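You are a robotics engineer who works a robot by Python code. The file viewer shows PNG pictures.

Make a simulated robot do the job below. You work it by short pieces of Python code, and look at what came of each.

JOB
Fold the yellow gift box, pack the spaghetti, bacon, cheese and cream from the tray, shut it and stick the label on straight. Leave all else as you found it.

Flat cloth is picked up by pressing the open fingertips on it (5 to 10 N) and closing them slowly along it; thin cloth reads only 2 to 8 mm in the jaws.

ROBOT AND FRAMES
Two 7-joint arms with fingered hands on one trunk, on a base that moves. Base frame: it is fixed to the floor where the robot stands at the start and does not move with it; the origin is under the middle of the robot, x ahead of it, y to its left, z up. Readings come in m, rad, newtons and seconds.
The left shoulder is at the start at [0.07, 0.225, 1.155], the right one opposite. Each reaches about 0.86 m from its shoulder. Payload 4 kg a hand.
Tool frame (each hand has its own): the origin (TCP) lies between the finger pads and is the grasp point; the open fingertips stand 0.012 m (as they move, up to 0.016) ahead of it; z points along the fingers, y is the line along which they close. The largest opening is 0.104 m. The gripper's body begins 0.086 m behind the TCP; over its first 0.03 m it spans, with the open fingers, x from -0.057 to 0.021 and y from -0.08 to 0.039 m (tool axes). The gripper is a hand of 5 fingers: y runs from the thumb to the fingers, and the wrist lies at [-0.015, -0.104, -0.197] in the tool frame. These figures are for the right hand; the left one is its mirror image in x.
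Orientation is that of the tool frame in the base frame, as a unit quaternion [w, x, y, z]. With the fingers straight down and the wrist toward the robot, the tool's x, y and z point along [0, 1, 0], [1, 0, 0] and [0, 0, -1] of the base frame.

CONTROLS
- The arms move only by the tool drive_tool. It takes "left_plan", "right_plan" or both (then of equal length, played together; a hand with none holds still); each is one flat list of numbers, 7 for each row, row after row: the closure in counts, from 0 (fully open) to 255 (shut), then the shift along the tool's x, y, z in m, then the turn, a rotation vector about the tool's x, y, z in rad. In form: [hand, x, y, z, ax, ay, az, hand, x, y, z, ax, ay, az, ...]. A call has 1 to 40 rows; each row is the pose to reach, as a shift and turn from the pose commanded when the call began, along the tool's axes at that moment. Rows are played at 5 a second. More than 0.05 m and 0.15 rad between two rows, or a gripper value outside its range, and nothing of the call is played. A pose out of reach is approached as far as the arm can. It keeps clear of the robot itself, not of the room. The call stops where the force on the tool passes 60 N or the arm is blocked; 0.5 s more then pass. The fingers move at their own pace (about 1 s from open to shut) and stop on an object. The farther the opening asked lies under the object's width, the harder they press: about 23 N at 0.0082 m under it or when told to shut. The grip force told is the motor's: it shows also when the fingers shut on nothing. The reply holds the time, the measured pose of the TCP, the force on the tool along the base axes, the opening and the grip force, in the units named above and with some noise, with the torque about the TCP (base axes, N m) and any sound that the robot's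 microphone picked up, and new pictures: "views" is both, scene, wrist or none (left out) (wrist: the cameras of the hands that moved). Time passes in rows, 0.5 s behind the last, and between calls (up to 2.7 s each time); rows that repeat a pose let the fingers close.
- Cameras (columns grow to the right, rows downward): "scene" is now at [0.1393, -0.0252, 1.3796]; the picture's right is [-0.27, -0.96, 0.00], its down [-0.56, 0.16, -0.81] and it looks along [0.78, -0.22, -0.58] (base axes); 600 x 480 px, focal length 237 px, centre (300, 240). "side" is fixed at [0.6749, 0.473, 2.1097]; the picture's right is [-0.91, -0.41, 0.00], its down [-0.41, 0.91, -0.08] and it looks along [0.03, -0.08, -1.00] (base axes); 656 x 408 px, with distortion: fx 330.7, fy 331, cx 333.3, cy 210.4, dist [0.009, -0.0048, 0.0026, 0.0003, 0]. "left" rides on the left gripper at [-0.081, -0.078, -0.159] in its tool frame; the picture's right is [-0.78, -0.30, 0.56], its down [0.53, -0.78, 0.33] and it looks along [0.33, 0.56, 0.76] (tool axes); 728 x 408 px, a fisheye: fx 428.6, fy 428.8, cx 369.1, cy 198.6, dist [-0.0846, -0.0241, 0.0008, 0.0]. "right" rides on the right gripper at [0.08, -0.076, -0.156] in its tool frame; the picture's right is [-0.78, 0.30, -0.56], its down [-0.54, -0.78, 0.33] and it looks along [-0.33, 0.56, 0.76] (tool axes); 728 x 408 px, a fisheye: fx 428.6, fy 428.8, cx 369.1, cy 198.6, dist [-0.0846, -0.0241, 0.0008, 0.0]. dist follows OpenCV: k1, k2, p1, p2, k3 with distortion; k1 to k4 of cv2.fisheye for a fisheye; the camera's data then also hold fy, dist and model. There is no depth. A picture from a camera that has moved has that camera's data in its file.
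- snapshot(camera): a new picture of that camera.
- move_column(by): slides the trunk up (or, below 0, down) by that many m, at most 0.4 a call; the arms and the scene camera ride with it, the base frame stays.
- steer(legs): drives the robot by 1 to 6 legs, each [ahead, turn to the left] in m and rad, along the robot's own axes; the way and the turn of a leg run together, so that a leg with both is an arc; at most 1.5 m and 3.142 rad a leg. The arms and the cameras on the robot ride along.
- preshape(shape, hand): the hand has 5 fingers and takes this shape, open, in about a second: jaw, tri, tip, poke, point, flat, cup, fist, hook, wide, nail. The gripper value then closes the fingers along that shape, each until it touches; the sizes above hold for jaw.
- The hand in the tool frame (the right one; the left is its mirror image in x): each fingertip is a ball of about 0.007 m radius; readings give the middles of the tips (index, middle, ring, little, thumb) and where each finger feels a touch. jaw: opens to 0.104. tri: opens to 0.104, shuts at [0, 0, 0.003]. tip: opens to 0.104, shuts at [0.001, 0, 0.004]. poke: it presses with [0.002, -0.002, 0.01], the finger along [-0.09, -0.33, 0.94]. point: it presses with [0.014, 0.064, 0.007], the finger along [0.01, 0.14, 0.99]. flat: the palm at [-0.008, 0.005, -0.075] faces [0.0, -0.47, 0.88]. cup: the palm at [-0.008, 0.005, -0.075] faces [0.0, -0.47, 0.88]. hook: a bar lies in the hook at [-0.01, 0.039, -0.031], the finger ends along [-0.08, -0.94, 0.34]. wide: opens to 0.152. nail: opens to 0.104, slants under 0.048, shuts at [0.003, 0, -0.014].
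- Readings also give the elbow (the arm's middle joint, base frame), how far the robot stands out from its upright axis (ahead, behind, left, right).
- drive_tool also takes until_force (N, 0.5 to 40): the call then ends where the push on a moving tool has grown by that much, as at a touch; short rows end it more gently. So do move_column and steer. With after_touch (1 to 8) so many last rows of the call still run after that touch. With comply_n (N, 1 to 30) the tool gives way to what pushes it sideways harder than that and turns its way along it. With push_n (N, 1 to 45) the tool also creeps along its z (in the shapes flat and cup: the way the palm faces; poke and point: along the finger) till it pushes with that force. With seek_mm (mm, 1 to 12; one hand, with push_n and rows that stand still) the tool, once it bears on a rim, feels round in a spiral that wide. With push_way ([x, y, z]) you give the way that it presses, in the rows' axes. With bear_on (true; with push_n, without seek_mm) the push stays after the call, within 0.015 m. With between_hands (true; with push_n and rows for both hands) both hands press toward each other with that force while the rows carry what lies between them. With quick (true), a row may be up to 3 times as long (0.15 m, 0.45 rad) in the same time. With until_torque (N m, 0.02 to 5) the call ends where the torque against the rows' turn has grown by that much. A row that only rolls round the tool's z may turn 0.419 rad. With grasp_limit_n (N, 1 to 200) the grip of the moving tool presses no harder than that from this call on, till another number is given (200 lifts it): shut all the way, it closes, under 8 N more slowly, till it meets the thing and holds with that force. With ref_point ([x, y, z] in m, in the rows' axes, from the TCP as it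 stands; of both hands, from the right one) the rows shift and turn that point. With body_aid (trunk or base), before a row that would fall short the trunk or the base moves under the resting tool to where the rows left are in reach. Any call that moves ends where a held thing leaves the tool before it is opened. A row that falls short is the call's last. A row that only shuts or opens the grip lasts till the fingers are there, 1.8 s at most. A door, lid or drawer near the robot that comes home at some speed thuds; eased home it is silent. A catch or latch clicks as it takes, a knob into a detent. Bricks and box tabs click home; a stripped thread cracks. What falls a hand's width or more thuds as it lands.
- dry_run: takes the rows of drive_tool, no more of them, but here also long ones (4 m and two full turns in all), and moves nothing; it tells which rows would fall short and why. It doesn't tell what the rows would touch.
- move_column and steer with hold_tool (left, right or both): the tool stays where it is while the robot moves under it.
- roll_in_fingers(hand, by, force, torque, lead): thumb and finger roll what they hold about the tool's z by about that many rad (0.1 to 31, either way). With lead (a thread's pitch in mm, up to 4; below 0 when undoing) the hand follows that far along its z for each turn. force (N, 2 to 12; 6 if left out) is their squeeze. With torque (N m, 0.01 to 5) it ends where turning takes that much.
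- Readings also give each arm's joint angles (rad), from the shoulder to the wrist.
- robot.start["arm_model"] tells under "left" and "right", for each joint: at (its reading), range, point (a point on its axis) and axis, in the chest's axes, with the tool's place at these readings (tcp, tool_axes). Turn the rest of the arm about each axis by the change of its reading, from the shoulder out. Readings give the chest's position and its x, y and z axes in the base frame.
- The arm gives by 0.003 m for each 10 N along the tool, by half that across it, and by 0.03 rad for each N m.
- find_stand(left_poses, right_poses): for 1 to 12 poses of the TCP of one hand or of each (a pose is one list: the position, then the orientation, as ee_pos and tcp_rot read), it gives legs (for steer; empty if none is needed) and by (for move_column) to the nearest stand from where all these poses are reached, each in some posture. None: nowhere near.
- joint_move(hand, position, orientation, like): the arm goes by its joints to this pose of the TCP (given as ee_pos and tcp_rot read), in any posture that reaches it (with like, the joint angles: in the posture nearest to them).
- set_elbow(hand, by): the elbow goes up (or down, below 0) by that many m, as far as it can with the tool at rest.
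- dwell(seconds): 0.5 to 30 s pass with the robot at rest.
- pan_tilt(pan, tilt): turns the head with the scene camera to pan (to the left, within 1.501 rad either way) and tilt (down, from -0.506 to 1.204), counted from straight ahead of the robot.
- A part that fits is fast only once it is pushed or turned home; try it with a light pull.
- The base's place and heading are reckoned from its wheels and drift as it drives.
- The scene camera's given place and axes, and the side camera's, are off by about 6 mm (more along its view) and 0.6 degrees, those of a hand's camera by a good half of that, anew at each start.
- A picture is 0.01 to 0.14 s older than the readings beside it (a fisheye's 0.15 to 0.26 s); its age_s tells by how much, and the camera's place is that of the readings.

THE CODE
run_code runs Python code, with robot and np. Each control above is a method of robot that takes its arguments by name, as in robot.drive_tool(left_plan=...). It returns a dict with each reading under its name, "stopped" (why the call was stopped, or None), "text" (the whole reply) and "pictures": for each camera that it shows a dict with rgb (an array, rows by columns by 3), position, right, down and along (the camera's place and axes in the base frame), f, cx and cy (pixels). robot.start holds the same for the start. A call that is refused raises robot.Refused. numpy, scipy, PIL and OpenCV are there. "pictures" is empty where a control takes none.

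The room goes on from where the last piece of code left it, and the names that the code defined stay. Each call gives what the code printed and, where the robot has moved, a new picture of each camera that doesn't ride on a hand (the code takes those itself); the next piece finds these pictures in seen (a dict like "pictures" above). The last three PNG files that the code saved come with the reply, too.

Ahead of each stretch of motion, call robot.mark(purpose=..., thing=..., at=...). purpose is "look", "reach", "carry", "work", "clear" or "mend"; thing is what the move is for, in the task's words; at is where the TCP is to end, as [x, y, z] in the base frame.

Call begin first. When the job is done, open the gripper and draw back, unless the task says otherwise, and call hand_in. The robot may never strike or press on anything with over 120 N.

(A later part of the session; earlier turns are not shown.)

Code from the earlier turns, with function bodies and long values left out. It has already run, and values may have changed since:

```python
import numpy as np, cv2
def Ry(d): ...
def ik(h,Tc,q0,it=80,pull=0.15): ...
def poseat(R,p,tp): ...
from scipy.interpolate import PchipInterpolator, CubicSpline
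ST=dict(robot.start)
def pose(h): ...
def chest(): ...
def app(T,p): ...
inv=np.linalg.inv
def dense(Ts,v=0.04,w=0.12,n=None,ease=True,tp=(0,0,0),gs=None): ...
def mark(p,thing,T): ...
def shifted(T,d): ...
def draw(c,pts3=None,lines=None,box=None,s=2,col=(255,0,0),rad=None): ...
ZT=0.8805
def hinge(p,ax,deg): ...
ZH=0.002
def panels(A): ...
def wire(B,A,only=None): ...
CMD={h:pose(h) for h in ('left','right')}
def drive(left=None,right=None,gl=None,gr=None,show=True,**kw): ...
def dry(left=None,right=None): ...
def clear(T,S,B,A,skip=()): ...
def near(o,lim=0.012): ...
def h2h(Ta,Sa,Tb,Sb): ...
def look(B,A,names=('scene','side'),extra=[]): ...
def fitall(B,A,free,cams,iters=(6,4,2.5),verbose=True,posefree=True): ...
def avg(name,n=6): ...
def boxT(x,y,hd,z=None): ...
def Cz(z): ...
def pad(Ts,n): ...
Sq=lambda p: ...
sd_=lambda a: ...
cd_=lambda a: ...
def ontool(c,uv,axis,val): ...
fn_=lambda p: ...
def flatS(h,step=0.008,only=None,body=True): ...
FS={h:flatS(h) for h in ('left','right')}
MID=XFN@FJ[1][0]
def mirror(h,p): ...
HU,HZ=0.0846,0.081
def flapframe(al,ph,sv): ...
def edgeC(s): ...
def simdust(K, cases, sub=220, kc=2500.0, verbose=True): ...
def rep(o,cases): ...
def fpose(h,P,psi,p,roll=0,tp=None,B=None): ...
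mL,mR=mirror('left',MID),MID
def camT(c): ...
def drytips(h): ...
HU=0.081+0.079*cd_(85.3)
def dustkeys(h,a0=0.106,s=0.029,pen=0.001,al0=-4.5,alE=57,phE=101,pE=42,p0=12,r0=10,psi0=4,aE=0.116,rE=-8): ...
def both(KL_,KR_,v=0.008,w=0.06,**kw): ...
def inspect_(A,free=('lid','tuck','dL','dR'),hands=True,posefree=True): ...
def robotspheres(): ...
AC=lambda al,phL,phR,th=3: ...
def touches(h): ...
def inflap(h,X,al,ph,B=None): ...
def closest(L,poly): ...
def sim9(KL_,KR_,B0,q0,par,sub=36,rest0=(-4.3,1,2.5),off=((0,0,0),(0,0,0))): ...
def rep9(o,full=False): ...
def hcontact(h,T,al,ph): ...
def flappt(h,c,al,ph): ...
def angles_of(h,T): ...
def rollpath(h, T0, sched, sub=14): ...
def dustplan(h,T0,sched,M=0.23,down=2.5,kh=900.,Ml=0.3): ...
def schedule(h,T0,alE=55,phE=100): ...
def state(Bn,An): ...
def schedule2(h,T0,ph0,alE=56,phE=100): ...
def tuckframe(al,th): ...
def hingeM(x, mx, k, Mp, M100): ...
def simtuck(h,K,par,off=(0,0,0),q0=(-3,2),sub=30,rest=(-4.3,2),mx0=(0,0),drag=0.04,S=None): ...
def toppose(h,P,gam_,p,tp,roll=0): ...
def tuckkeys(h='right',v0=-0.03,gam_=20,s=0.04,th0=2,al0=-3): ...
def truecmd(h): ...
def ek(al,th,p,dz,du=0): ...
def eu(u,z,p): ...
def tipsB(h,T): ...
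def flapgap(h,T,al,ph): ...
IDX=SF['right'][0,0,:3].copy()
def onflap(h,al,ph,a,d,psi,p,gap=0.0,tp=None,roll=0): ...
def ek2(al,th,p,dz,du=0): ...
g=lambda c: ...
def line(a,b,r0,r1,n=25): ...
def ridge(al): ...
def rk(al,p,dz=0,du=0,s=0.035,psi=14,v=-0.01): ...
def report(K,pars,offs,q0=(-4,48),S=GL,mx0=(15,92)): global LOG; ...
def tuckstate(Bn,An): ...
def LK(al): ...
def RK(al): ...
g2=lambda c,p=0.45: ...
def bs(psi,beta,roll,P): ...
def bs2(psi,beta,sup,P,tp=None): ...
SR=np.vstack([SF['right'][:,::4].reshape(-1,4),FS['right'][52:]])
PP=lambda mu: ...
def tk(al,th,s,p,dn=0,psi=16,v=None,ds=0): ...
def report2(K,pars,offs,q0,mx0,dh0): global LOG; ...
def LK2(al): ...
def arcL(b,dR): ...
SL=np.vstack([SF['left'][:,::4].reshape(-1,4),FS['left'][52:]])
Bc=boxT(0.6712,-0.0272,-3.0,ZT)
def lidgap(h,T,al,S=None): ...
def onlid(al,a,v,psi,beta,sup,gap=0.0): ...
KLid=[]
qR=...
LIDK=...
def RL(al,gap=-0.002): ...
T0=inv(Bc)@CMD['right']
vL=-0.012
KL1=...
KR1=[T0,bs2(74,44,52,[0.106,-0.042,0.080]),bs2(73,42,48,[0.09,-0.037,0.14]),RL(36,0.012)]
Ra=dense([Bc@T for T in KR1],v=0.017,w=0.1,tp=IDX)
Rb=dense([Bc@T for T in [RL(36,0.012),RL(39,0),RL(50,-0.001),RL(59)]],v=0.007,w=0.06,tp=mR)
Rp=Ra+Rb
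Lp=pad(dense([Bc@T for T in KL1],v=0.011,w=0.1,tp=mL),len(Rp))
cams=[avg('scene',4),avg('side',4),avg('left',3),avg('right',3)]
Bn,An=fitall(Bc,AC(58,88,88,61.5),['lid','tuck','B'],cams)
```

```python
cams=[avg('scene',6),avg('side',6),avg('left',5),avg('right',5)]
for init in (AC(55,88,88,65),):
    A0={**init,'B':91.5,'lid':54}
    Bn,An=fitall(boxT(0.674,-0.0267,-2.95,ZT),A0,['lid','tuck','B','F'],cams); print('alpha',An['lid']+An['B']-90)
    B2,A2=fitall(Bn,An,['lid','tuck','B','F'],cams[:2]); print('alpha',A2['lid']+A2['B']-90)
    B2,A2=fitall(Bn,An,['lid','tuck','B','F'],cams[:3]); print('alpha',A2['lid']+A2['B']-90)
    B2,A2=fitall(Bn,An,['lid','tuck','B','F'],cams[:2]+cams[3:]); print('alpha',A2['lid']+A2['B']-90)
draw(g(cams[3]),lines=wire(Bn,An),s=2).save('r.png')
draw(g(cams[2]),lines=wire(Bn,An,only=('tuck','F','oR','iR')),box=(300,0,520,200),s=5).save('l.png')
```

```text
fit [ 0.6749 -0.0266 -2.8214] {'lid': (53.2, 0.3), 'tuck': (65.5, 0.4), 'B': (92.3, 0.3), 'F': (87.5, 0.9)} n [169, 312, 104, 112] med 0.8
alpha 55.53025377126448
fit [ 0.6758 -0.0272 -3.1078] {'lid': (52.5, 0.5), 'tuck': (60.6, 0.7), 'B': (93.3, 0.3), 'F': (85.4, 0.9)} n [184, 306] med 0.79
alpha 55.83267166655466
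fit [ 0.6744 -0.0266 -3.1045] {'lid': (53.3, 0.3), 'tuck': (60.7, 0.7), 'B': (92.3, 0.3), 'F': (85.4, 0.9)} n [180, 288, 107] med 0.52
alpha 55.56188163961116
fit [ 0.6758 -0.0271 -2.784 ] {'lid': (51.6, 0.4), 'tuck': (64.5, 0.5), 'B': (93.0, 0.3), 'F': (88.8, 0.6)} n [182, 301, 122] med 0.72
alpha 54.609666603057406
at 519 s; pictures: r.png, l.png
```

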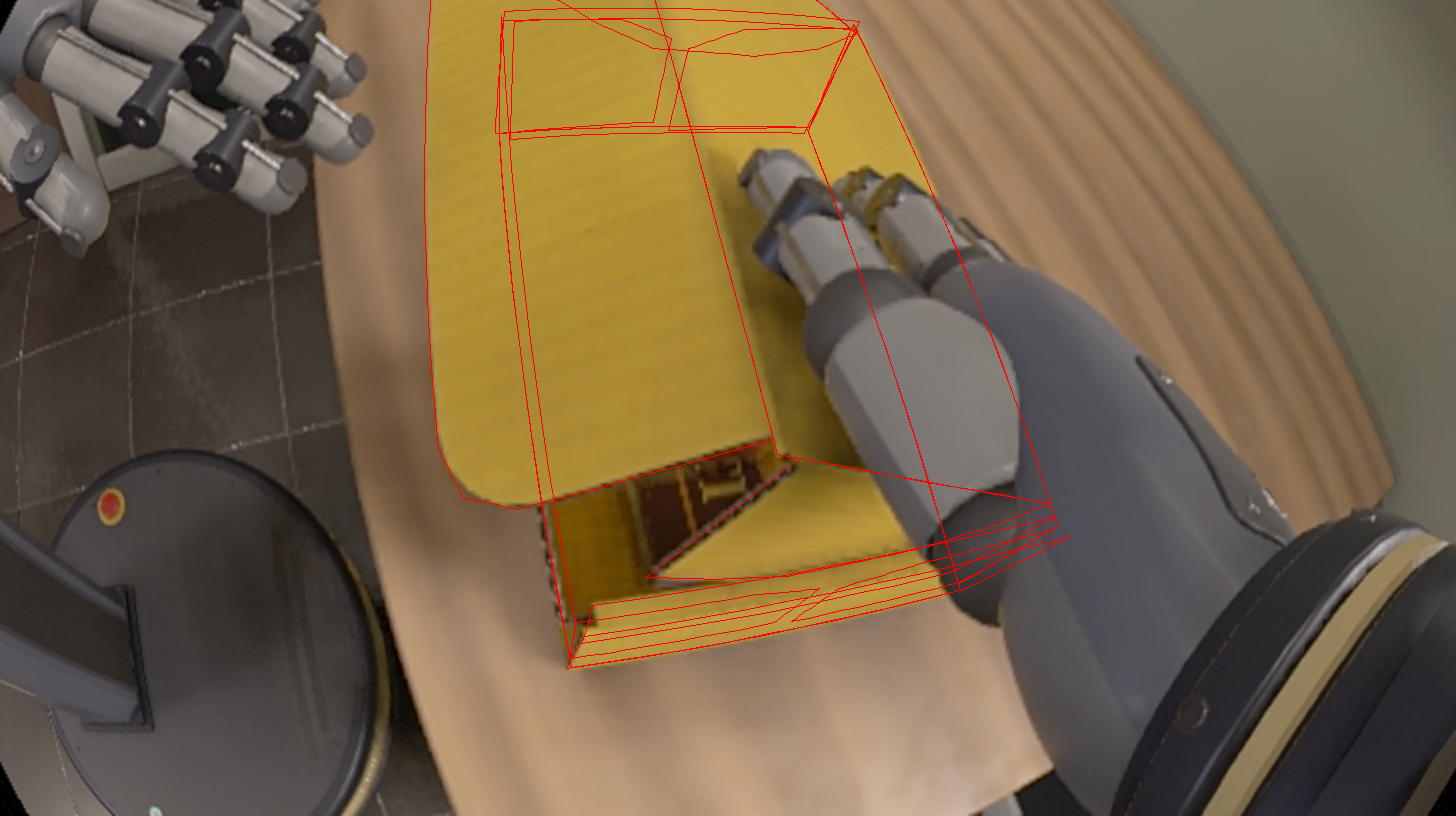

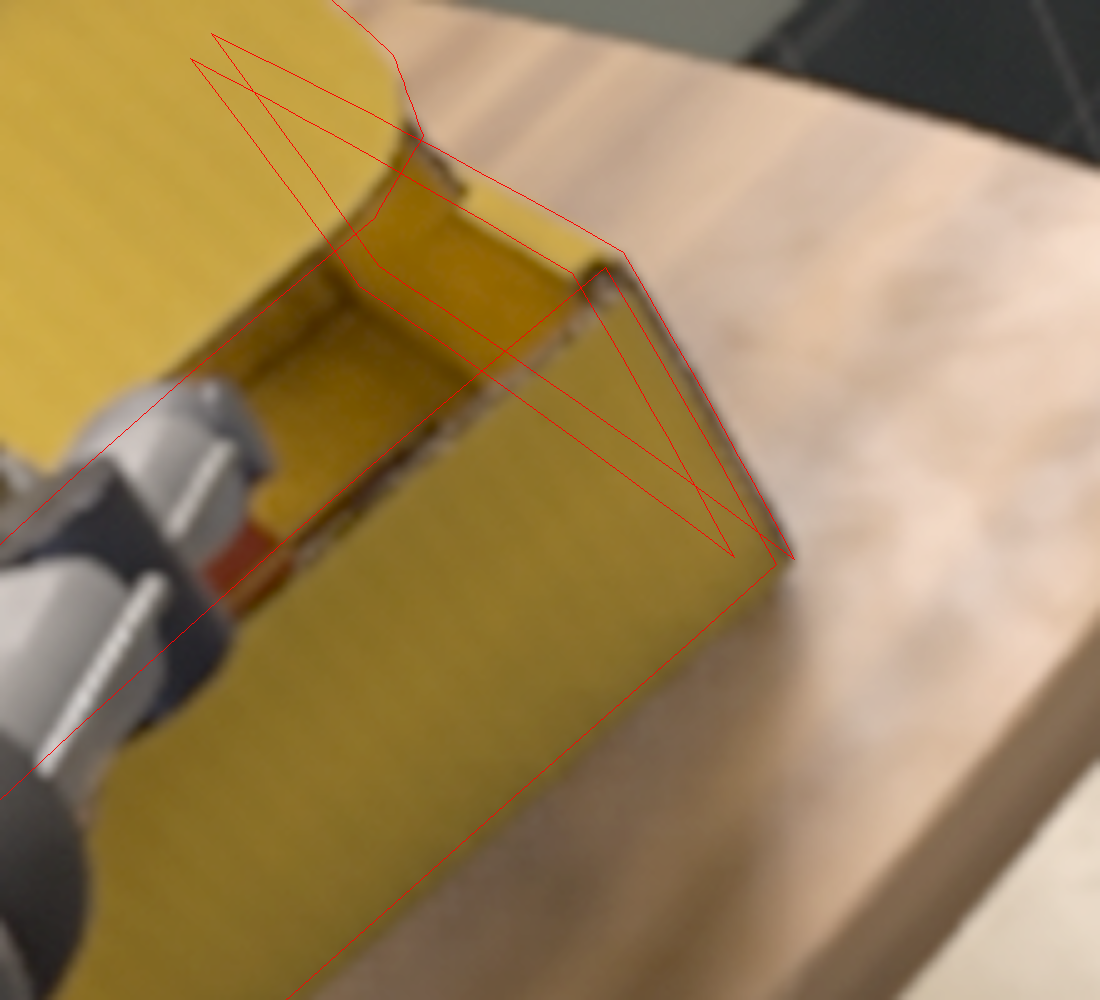

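```python
Bc=boxT(0.6748,-0.0267,-3.0,ZT); HU=0.0776; vL=-0.012
Tn=inv(Bc)@CMD['left']; print('right gap',lidgap('right',inv(Bc)@CMD['right'],55.5), 'left',app(Tn,mL).round(4))
KE=[Tn,tk(55.5,61,0.060,22,0.009),tk(55.5,63,0.060,21,-0.0005),tk(56,77,0.059,20,-0.002),tk(56.5,91,0.057,20,-0.003),tk(57,103,0.056,20,-0.004)]
AB=lambda al,th,B=92.5:{**AC(al,88,88,th),'B':B,'lid':al+90-B,'F':85.5}
for T in KE: print(app(T,mL).round(4),near(clear(Bc@T,SL,Bc,AB(56,100),skip=('tuck',)),0.03),'h2h %.3f'%h2h(Bc@T,FS['left'],CMD['right'],FS['right']))
La=dense([Bc@T for T in KE[:2]],v=0.011,w=0.05,tp=mL,ease=False); Lb=dense([Bc@T for T in KE[1:]],v=0.006,w=0.05,tp=mL)
Lp=La+Lb+[Lb[-1]]
Tr0=inv(Bc)@CMD['right']; Tr1=hinge([HU,0,HZ],[0,-1,0],1.5)@Tr0
Rp=[CMD['right']]*len(La)+pad(dense([CMD['right'],Bc@Tr1],n=len(Lb)),len(Lb)+1)
mark('work','tuck flap of the gift box',Lp[-1])
r=drive(left=Lp,right=Rp)
cams=[avg('scene',4),avg('side',4),avg('left',3),avg('right',3)]
Bn,An=fitall(Bc,AB(57,103,90),['lid','tuck','B'],cams); print('alpha',An['lid']+An['B']-90); look(Bn,An)
draw(g(cams[3]),lines=wire(Bn,An,only=('tuck','F')),s=2).save('r.png'); draw(g(cams[2]),lines=wire(Bn,An,only=('tuck','F')),s=2).save('l.png')
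print('left tip',app(inv(Bn)@pose('left'),mL).round(4))
```

```text
right gap (np.float64(-0.004610431505809372), np.int64(0), np.float64(0.0992830670593708), np.float64(-0.03295846341518753)) left [-0.1376 -0.0127  0.156 ]
[-0.1376 -0.0127  0.156 ]  h2h 0.093
[-0.1141 -0.012   0.1594]  h2h 0.072
[-0.1092 -0.012   0.1489]  h2h 0.070
[-0.101  -0.012   0.1339]  h2h 0.069
[-0.0894 -0.012   0.1231]  h2h 0.067
[-0.0783 -0.012   0.116 ] F:28(26) h2h 0.063
t 523.2 stopped: None
  left [ 0.4957 -0.0158  0.959 ] F [-1.8, -0.4, 1.5] M [0.0, -0.21, -0.1] gap 0.0001 gf 0.0 q [ 0.75  0.48 -1.83  2.13 -0.2  -1.39  1.63]
  right [ 0.6148 -0.1398  0.9993] F [0.3, 0.6, 0.4] M [0.06, -0.07, -0.04] gap 0.096 gf 0.1 q [ 0.72  0.86 -1.08  1.74  1.44 -0.94 -0.22]
  > left_touch: [-, [0.0161, 0.1132, -0.0182], -, -, -]
  > right_touch: [-, [-0.0096, 0.1034, -0.0116], -, -, -]
  > left joints allow a turn about the tool's z of: [3.491, -1.396]
  > right joints allow a turn about the tool's z of: [2.967, -2.793]
  > stops so far: 1
  err left [ 0.0007 -0.0003 -0.0022] 0.008
  err right [-0.0011  0.002   0.002 ] 0.007
fit [ 0.6818 -0.0278 -3.9481] {'lid': (58.5, 0.3), 'tuck': (97.9, 0.4), 'B': (93.2, 0.2)} n [166, 324, 75, 133] med 0.87
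alpha 61.72677812991199
left tip [-0.0846 -0.0136  0.1143]
at 523 s; pictures: scene, side, a.png, r.png, l.png
```

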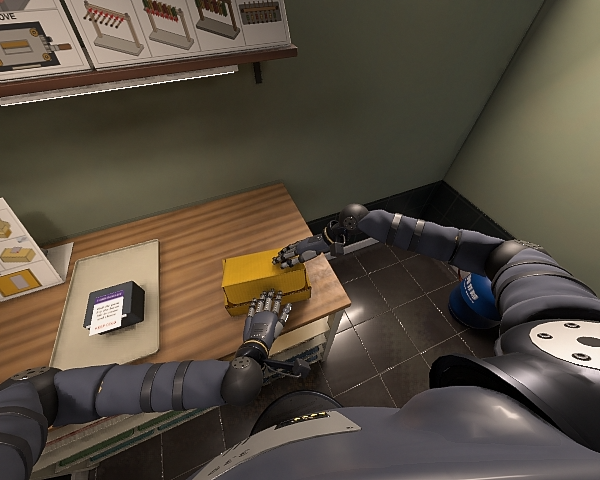

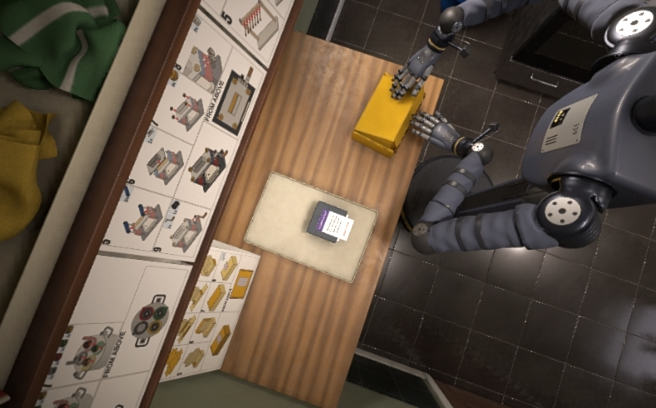

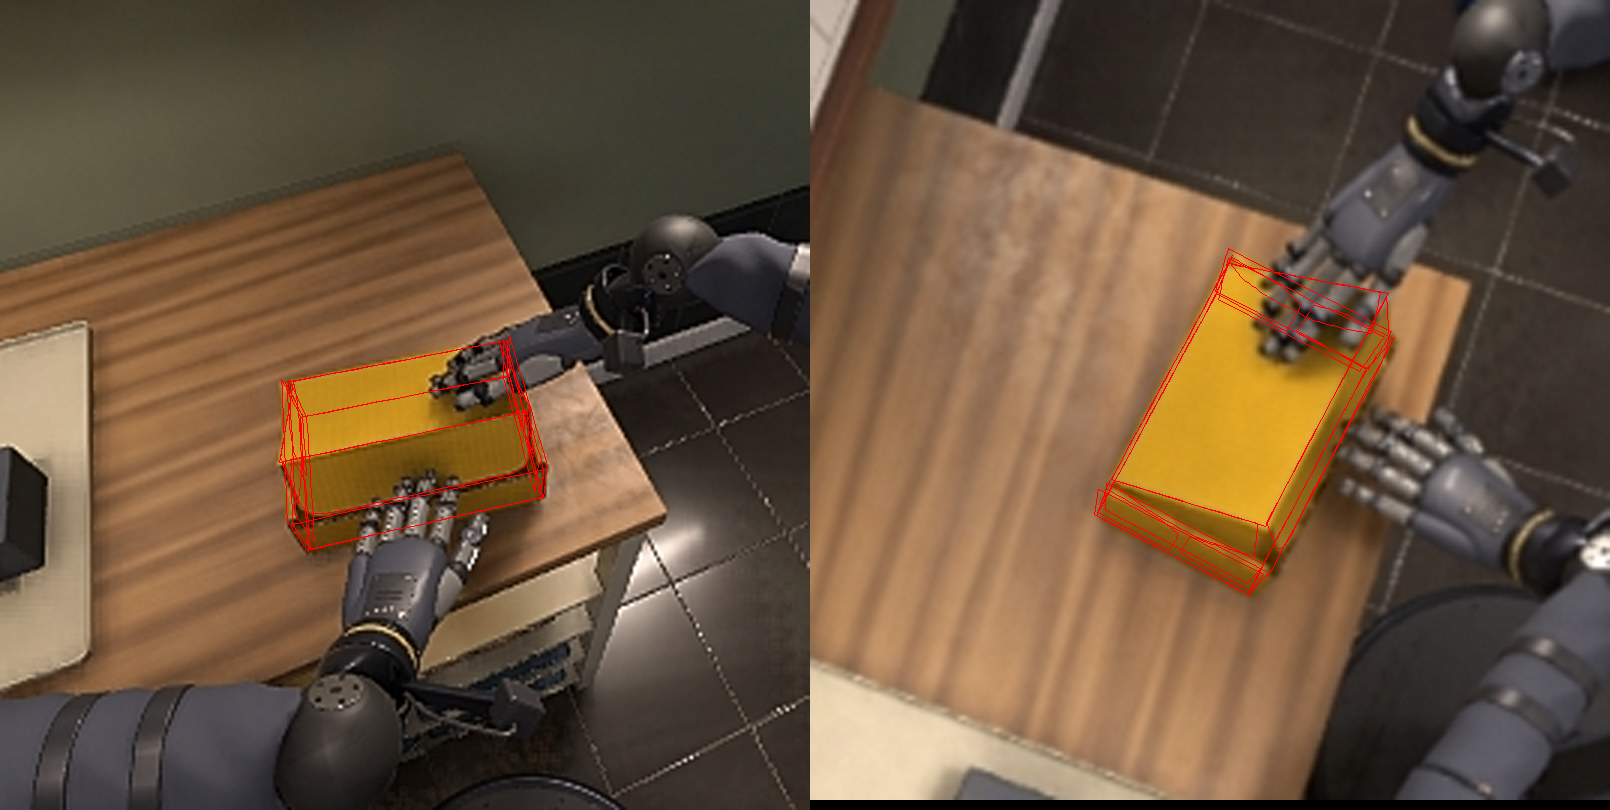

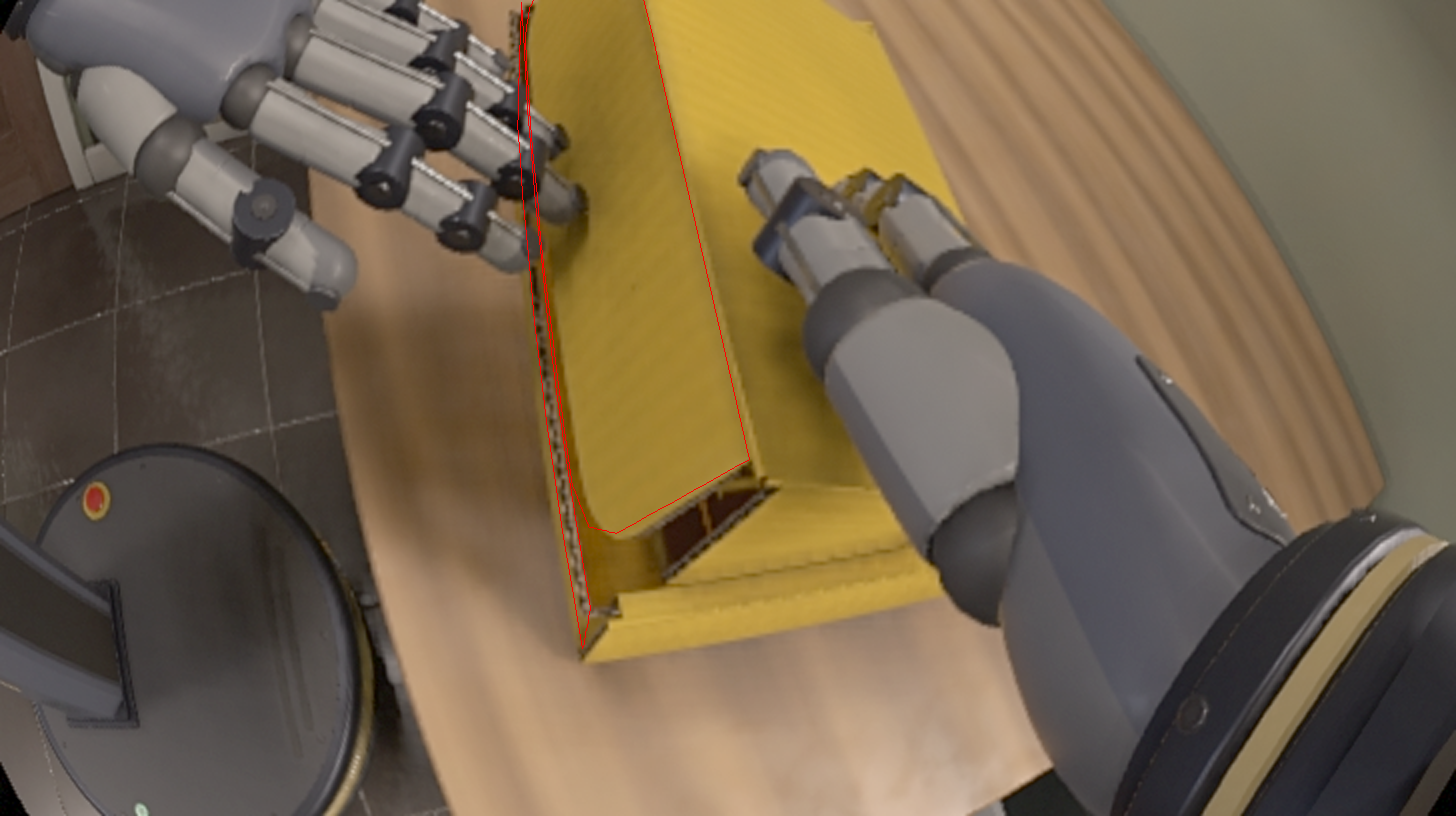

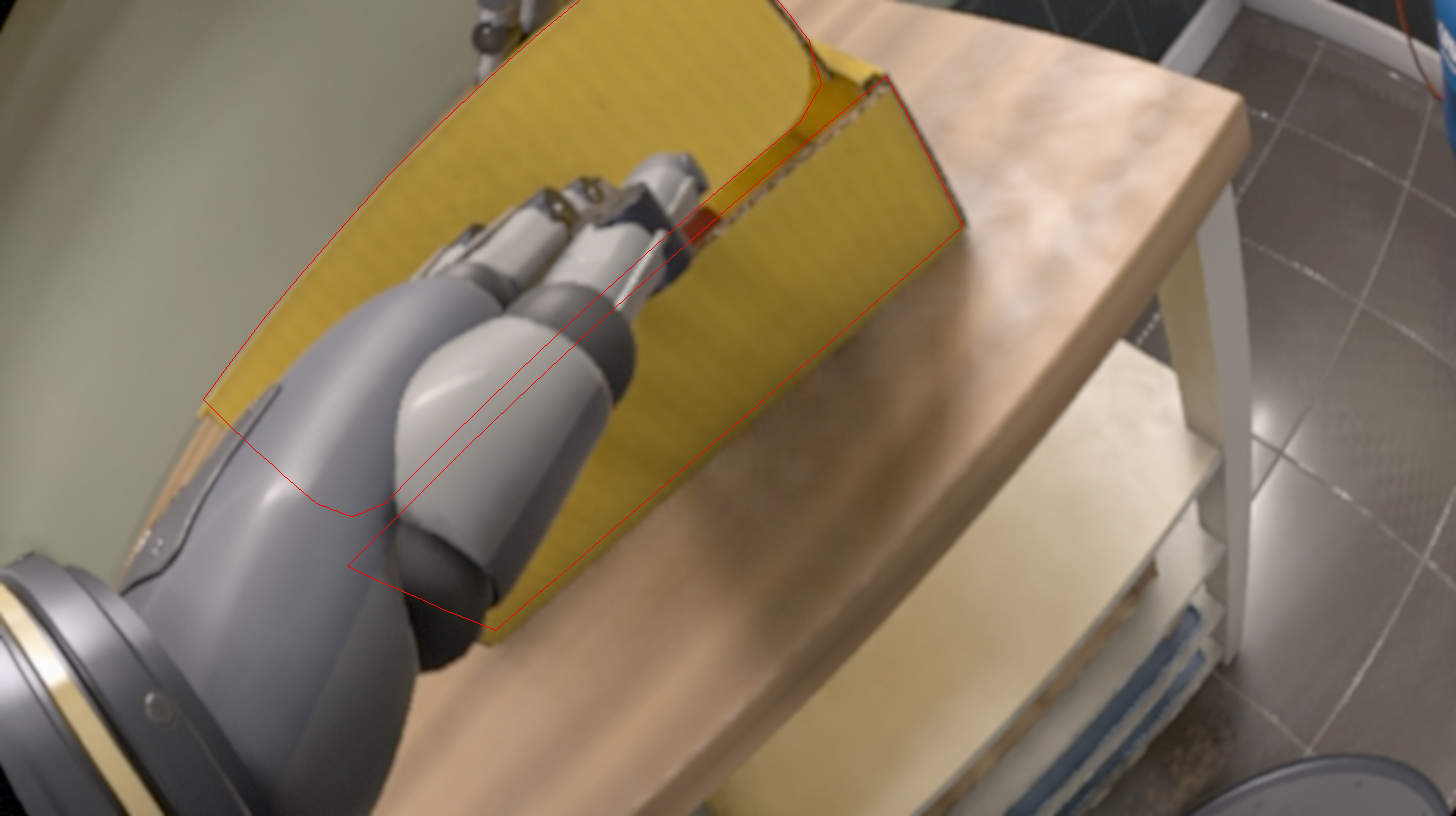

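```python
Bc=Bn; Rb_=Bc[:3,:3]
Lp=dense([CMD['left'],shifted(CMD['left'],Rb_@[0.0085,0,0.003])],n=4,tp=mL)
Rp=dense([CMD['right'],shifted(CMD['right'],Rb_@[-0.0012,0,-0.0014])],n=2,ease=False); Rp=pad(Rp,4)
r=drive(left=Lp+[Lp[-1]],right=Rp+[Rp[-1]])
cams=[avg('scene',4),avg('side',4),avg('left',3),avg('right',3)]
Bn,An=fitall(Bc,AB(61,104,92),['lid','tuck','B','F'],cams); print('alpha',An['lid']+An['B']-90)
draw(g(cams[3]),box=(200,0,450,350),s=3).save('r.png'); draw(g(cams[2]),box=(250,0,550,250),s=3).save('l.png')
print('left tip',app(inv(Bn)@pose('left'),mL).round(4))
def tipgeo(An):
    P=panels(An); Tt=P['tuck'][0]; Tf=P['F'][0]
    print('tuck tip',app(Tt,[0.39,0,ZH]).round(4),'rim',app(Tf,[-0.16,0,ZH]).round(4),'hinge',app(P['B'][0],[0.16,0,ZH]).round(4))
tipgeo(An)
```

```text
t 524.8 stopped: None
  left [ 0.5019 -0.0148  0.9616] F [-3.5, 1.0, 1.4] M [0.0, -0.16, 0.02] gap 0.0001 gf 0.1 q [ 0.76  0.48 -1.82  2.13 -0.18 -1.38  1.62]
  right [ 0.6139 -0.1417  0.9974] F [1.9, 0.6, 2.1] M [0.11, -0.13, -0.06] gap 0.0 gf 0.0 q [ 0.71  0.86 -1.08  1.74  1.44 -0.94 -0.22]
  > left_touch: [-, [0.0148, 0.1124, -0.0153], -, -, -]
  > right_touch: [[0.0118, 0.0954, -0.0192], [-0.0094, 0.1056, -0.0139], -, -, -]
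  > left joints allow a turn about the tool's z of: [3.491, -1.396]
  > right joints allow a turn about the tool's z of: [2.967, -2.793]
  > stops so far: 1
  err left [-0.0016  0.0013 -0.0026] 0.006
  err right [-0.0008  0.      0.0015] 0.007
fit [ 0.6823 -0.0265 -3.331 ] {'lid': (60.1, 0.2), 'tuck': (107.6, 11.4), 'B': (91.2, 0.2), 'F': (87.9, 0.4)} n [152, 263, 74, 113] med 0.52
alpha 61.264056343959766
left tip [-0.0791 -0.012   0.117 ]
tuck tip [-0.073   0.      0.0863] rim [-0.0838  0.      0.0809] hinge [0.0794 0.     0.081 ]
at 525 s; pictures: scene, side, r.png, l.png
```

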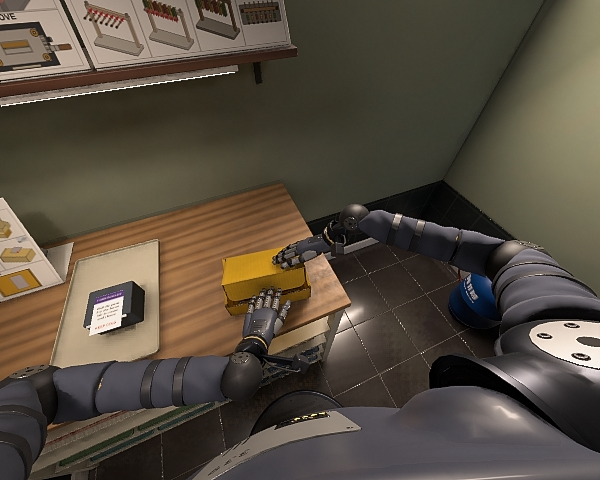

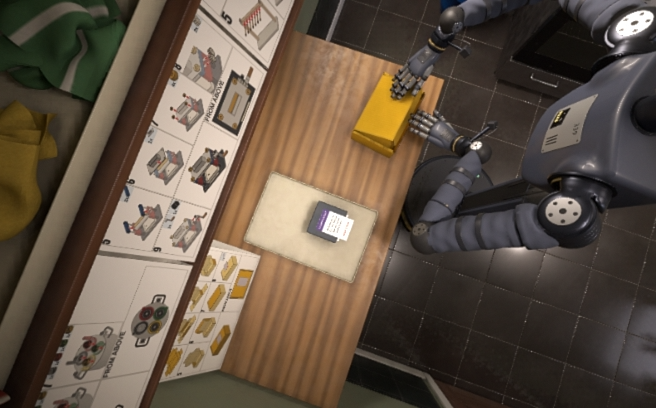

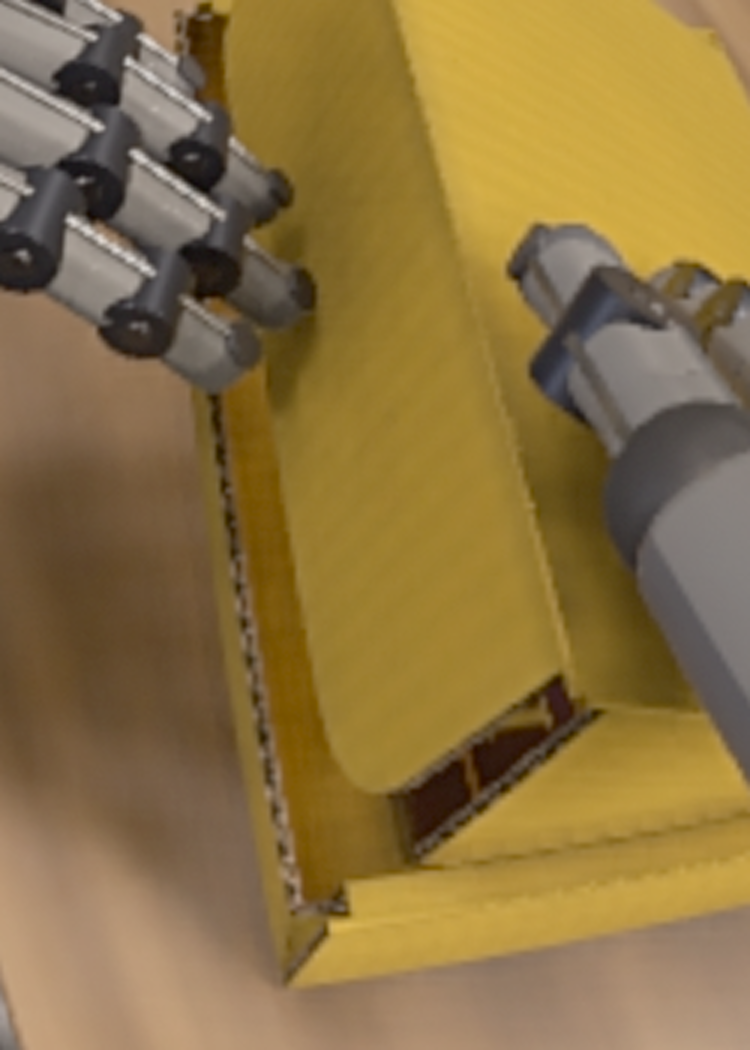

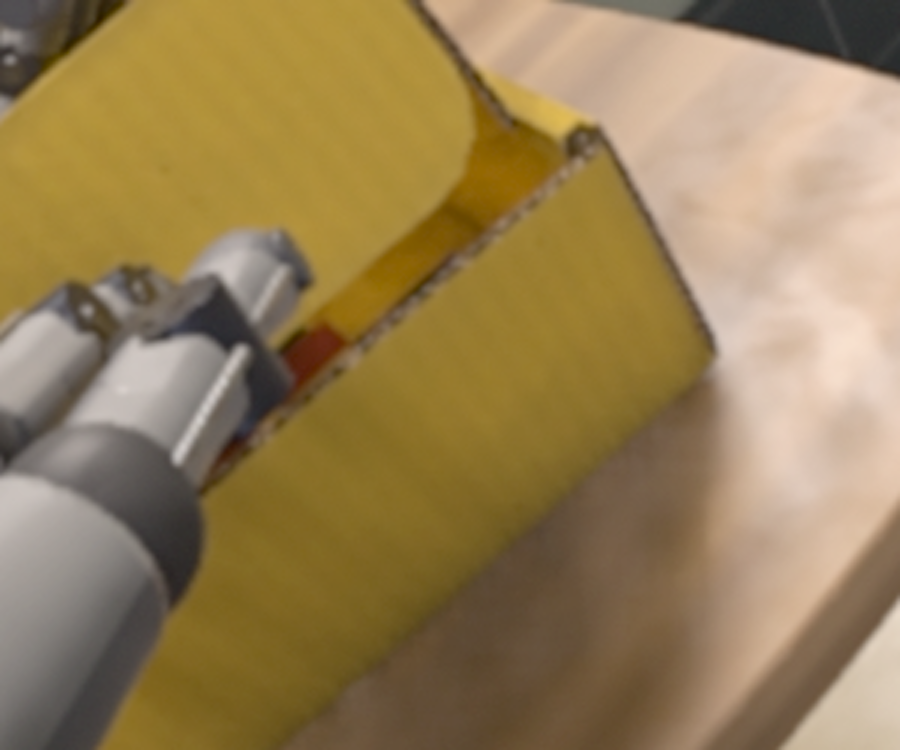

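```python
Bc=Bn; HU=0.0794
Tr0=inv(Bc)@CMD['right']; Tl0=inv(Bc)@CMD['left']; P0=app(Tl0,mL)
print(P0,lidgap('right',Tr0,61.3))
def arcP(P,d): return app(hinge([HU,0,HZ],[0,-1,0],d),P)
ds=[0.8,2.2,3.8,5.4,7.0,8.4,9.2]
Rp=[]; Lp=[]
for d in ds:
    Rp.append(Bc@poseat(Ry(-0.6*d)@Tr0[:3,:3],arcP(app(Tr0,mR),d+0.5*d/9.2),mR))
    Lp.append(Bc@poseat(Tl0[:3,:3],arcP(P0,min(d*0.85,7.2))+[-0.0002*d,0,0],mL))
print(app(inv(Bc)@Lp[-1],mL),near(clear(Lp[-1],SL,Bc,AB(70,100,91),skip=('tuck',)),0.03),'h2h',h2h(Lp[-1],FS['left'],Rp[-1],FS['right']),lidgap('right',inv(Bc)@Rp[-1],70.5))
mark('work','lid of the gift box',Rp[-1])
r=drive(left=Lp+[Lp[-1]],right=Rp+[Rp[-1]])
cams=[avg('scene',4),avg('side',4),avg('left',3),avg('right',3)]
Bn,An=fitall(Bc,AB(70,102,91),['lid','B'],cams); print('alpha',An['lid']+An['B']-90); look(Bn,An)
draw(g(cams[3]),box=(200,0,450,350),s=3).save('r.png'); draw(g(cams[2]),s=2).save('l.png')
```

```text
[-0.0772 -0.0132  0.119 ] (np.float64(-0.0038847511310655925), np.int64(13), np.float64(0.08281138900672443), np.float64(-0.036191813367306716))
[-0.0826 -0.0132  0.099 ] F:10(13) lid:26(15) h2h 0.04826550903133846 (np.float64(-0.004607583391437414), np.int64(13), np.float64(0.08284851093586795), np.float64(-0.036191813367306744))
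t 526.7 stopped: None
  left [ 0.497  -0.0161  0.9423] F [-3.6, 0.6, -1.1] M [0.01, -0.04, -0.01] gap 0.0001 gf 0.0 q [ 0.73  0.47 -1.83  2.08 -0.21 -1.35  1.64]
  right [ 0.608  -0.1414  0.9783] F [2.4, 0.7, 3.4] M [0.3, -0.17, -0.16] gap 0.096 gf 0.1 q [ 0.64  0.89 -1.09  1.79  1.34 -0.82 -0.23]
  > left_touch: [-, [0.0142, 0.1139, -0.0182], -, -, -]
  > right_touch: [[0.0122, 0.0956, -0.0191], [-0.0113, 0.1058, -0.0146], -, -, -]
  > left joints allow a turn about the tool's z of: [3.491, -1.396]
  > right joints allow a turn about the tool's z of: [2.967, -2.793]
  > stops so far: 1
  err left [-0.0011 -0.0003 -0.0019] 0.005
  err right [-0.0015  0.      0.0015] 0.011
fit [ 0.6823 -0.027  -3.4035] {'lid': (68.1, 0.2), 'B': (91.3, 0.2)} n [164, 216, 68, 112] med 0.42
alpha 69.45739810311403
at 527 s; pictures: scene, side, a.png, r.png, l.png
```

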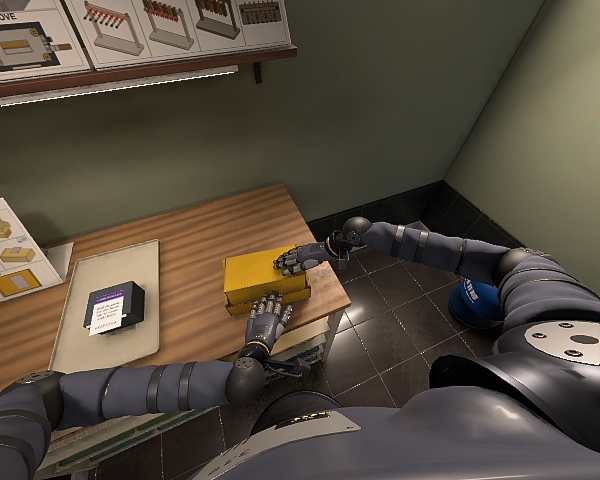

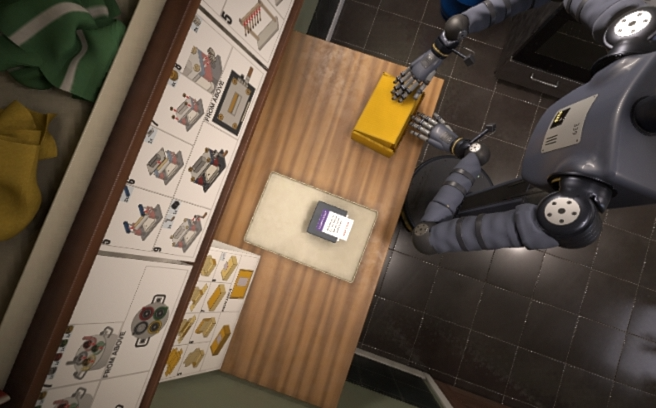

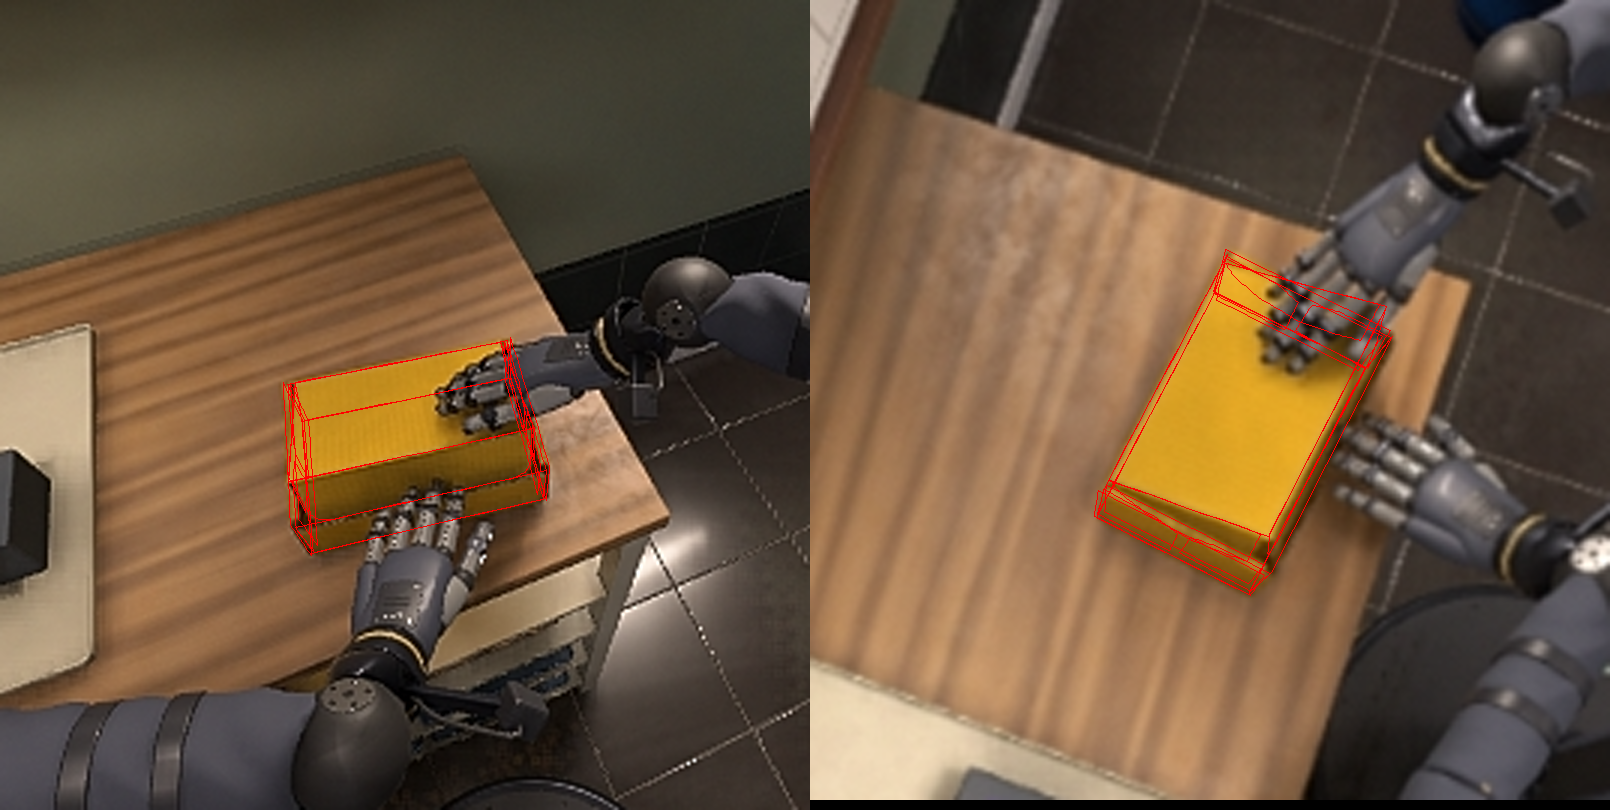

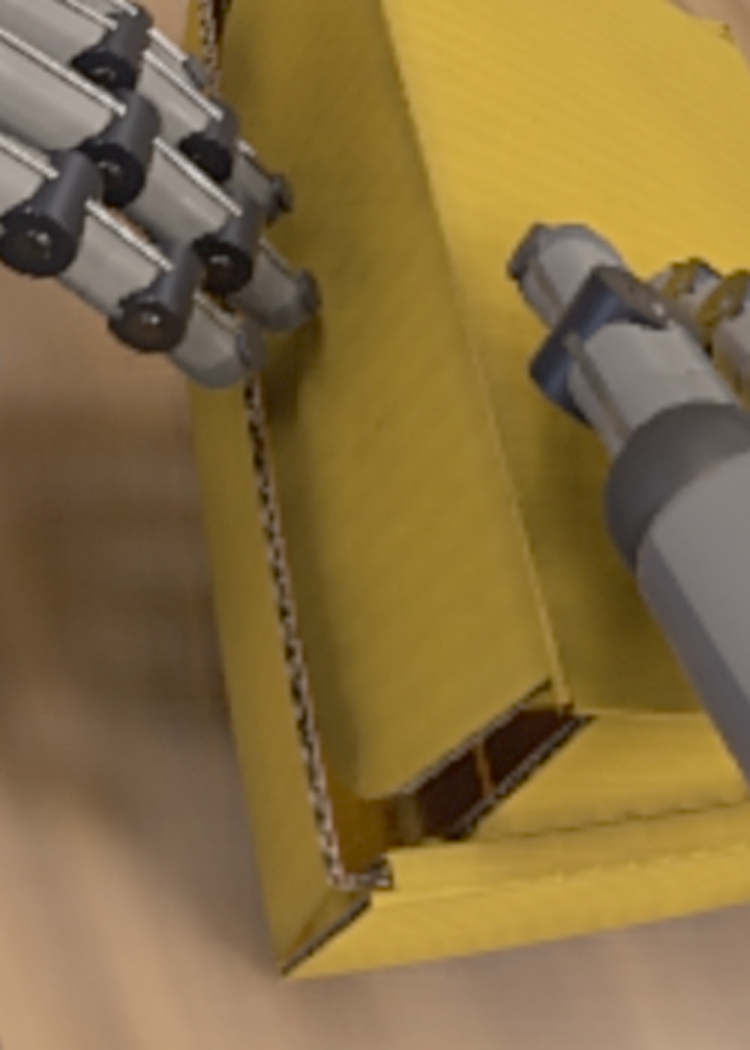

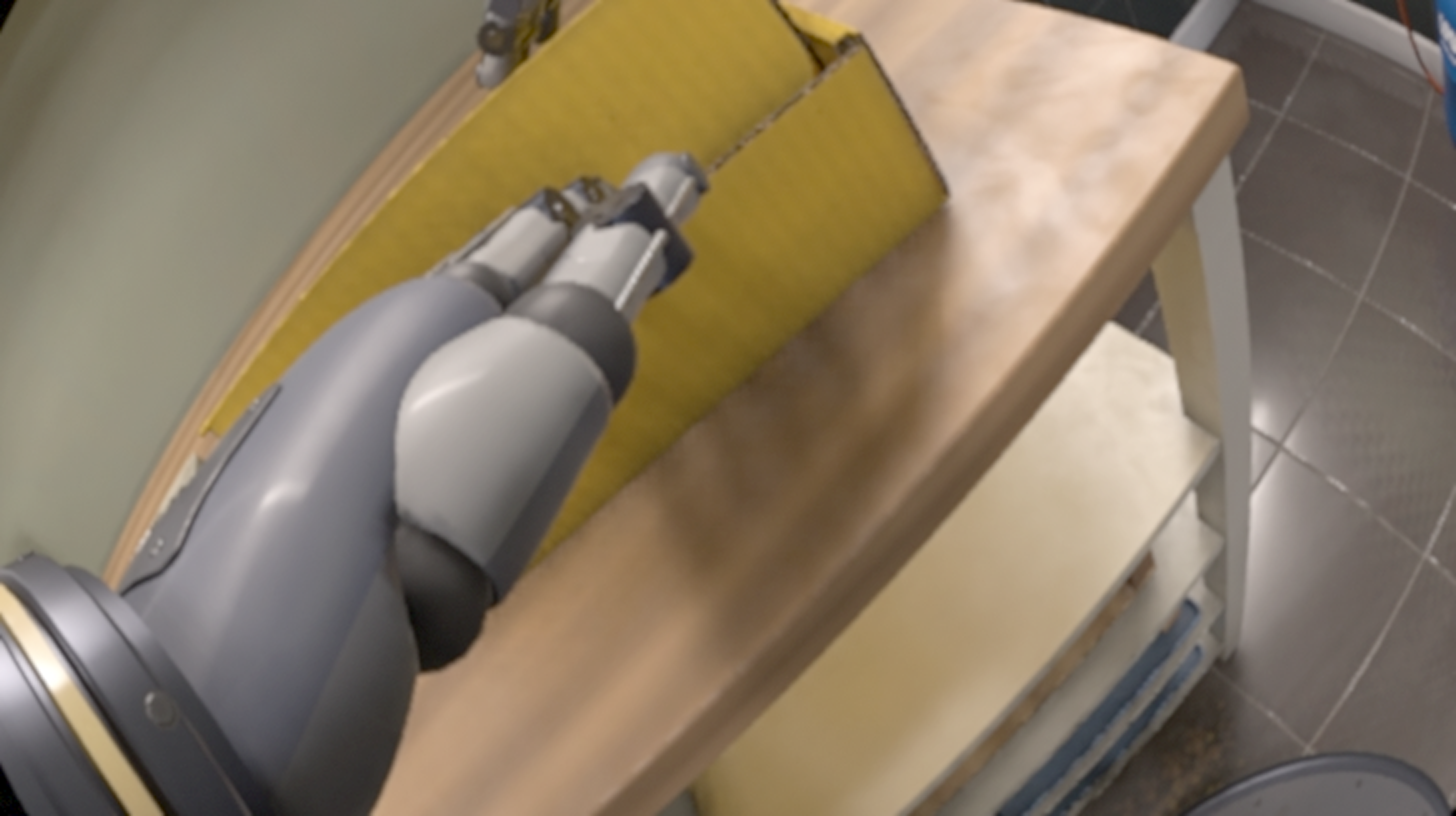

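```python
Bc=Bn
Tr0=inv(Bc)@CMD['right']; Tl0=inv(Bc)@CMD['left']; P0=app(Tl0,mL)
ds=[1,3,5.5,8,10.5,13,15.5,18,20,22,23.5,25,26.5,28]
Rp=[Bc@poseat(Ry(-0.75*d)@Tr0[:3,:3],arcP(app(Tr0,mR),d)+[-0.0002*d,0,0],mR) for d in ds]
KL2=[Tl0,shifted(Tl0,[-0.012,0.001,0.0]),toppose('left',[-0.118,0.005,0.108],16,18,MID),toppose('left',[-0.135,0.05,0.125],14,14,MID)]
Lp=dense([Bc@T for T in KL2],n=len(ds)-3,tp=mL); Lp=pad(Lp,len(ds))
print([round(lidgap('right',inv(Bc)@Rp[-1],a)[0],4) for a in (90,93,96)],lidgap('right',inv(Bc)@Rp[-1],96),'h2h',min(h2h(a,FS['left'],b,FS['right']) for a,b in zip(Lp,Rp)))
print(near(clear(Rp[-1],SR,Bc,AB(97,88,91),skip=('lid',)),0.02))
X=tipsB('right',inv(Bc)@Rp[-1]); print(X.round(3))
r=dry(left=Lp,right=Rp)
```

```text
[np.float64(-0.0169), np.float64(-0.0122), np.float64(-0.0076)] (np.float64(-0.007606455719534118), np.int64(13), np.float64(0.0884264082030693), np.float64(-0.03566971277125189)) h2h 0.0490260082658021
F:-2(52) tuck:13(52) eFR:18(61) iR:19(45) oR:19(62)
[[-0.033 -0.033  0.074]
 [-0.009 -0.036  0.073]
 [ 0.006 -0.055  0.077]
 [ 0.011 -0.087  0.087]
 [-0.08  -0.055  0.085]]
dry: every row is in reach
left fingertips at the last pose, as now bent (base frame): [[0.533, 0.013, 1.007], [0.55, 0.031, 1.002], [0.547, 0.055, 1.004], [0.532, 0.084, 1.009], [0.483, 0.0, 1.02]]
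right fingertips at the last pose, as now bent (base frame): [[0.648, -0.059, 0.953], [0.673, -0.062, 0.953], [0.685, -0.083, 0.957], [0.689, -0.114, 0.967], [0.598, -0.077, 0.966]]
at 527 s; pictures: scene, side
```

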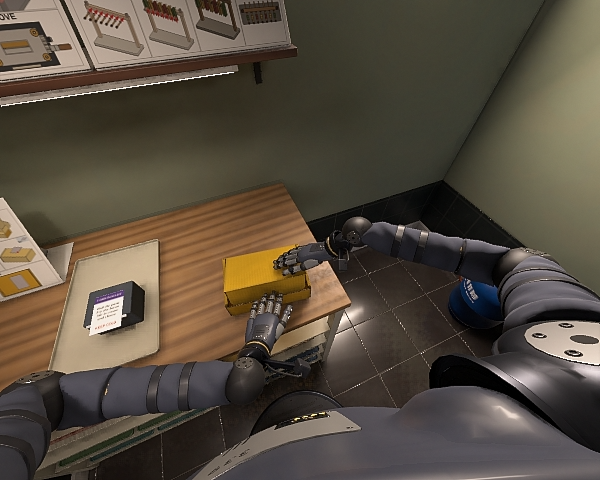

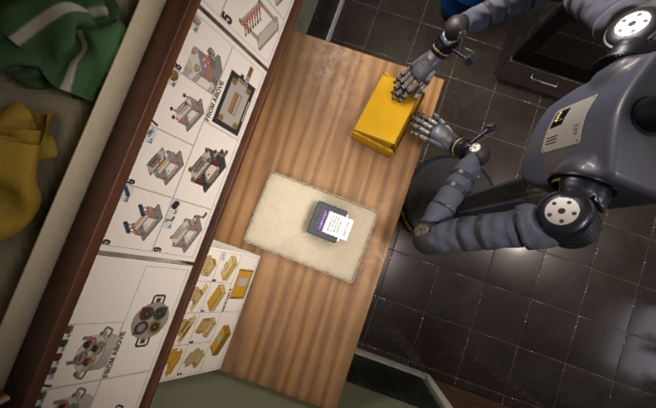

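```python
Rp=[Bc@poseat(Ry(-0.5*d)@Tr0[:3,:3],arcP(app(Tr0,mR),d)+[-0.0002*d,0,0],mR) for d in ds]
print(near(clear(Rp[-1],SR,Bc,AB(97,88,91),skip=('lid',)),0.02))
mark('work','lid of the gift box',Rp[-3])
r=drive(left=Lp,right=Rp,until_force=9)
cams=[avg('scene',4),avg('side',4),avg('left',3),avg('right',3)]
Bn,An=fitall(Bc,AB(90,91,91),['lid','B','F'],cams); print('alpha',An['lid']+An['B']-90); look(Bn,An)
print('right tips',app(inv(Bn)@pose('right'),np.array(ST['right_fingertips'])).round(3))
draw(g(cams[3]),s=2).save('r.png'); draw(g(cams[2]),s=2).save('l.png')
```

```text
F:6(52) iR:18(44)
t 531.6 stopped: stopped in row 14 (right hand): the force on the tool changed by as much as was asked; the commanded pose now lies on the row's line, as far along as the tool got
  left [0.4517 0.0461 0.9587] F [-0.1, -0.7, 0.5] M [0.02, 0.01, 0.01] gap 0.0001 gf 0.2 q [ 0.65  0.65 -1.96  2.26 -0.52 -1.44  1.7 ]
  right [ 0.6054 -0.1391  0.9316] F [-0.2, -0.8, 4.6] M [0.34, -0.3, -0.02] gap 0.0 gf 0.1 q [ 0.46  0.9  -1.09  1.82  1.01 -0.5  -0.21]
  > right_touch: [-, [-0.0098, 0.1025, -0.0109], -, -, -]
  > left joints allow a turn about the tool's z of: [1.745, -1.745]
  > right joints allow a turn about the tool's z of: [2.443, -3.316]
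  > stops so far: 1
  > stopped in row 14 (right hand): the force on the tool changed by as much as was asked; the commanded pose now lies on the row's line, as far along as the tool got
fit [ 0.6813 -0.0263 -3.1636] {'lid': (92.9, 0.4), 'B': (92.0, 0.2), 'F': (90.3, 0.3)} n [143, 365, 86, 100] med 0.45
alpha 94.88761017814358
right tips [[-0.032 -0.033  0.091]
 [-0.008 -0.037  0.083]
 [ 0.007 -0.056  0.089]
 [ 0.014 -0.087  0.097]
 [-0.078 -0.055  0.106]]
at 532 s; pictures: scene, side, a.png, r.png, l.png
```

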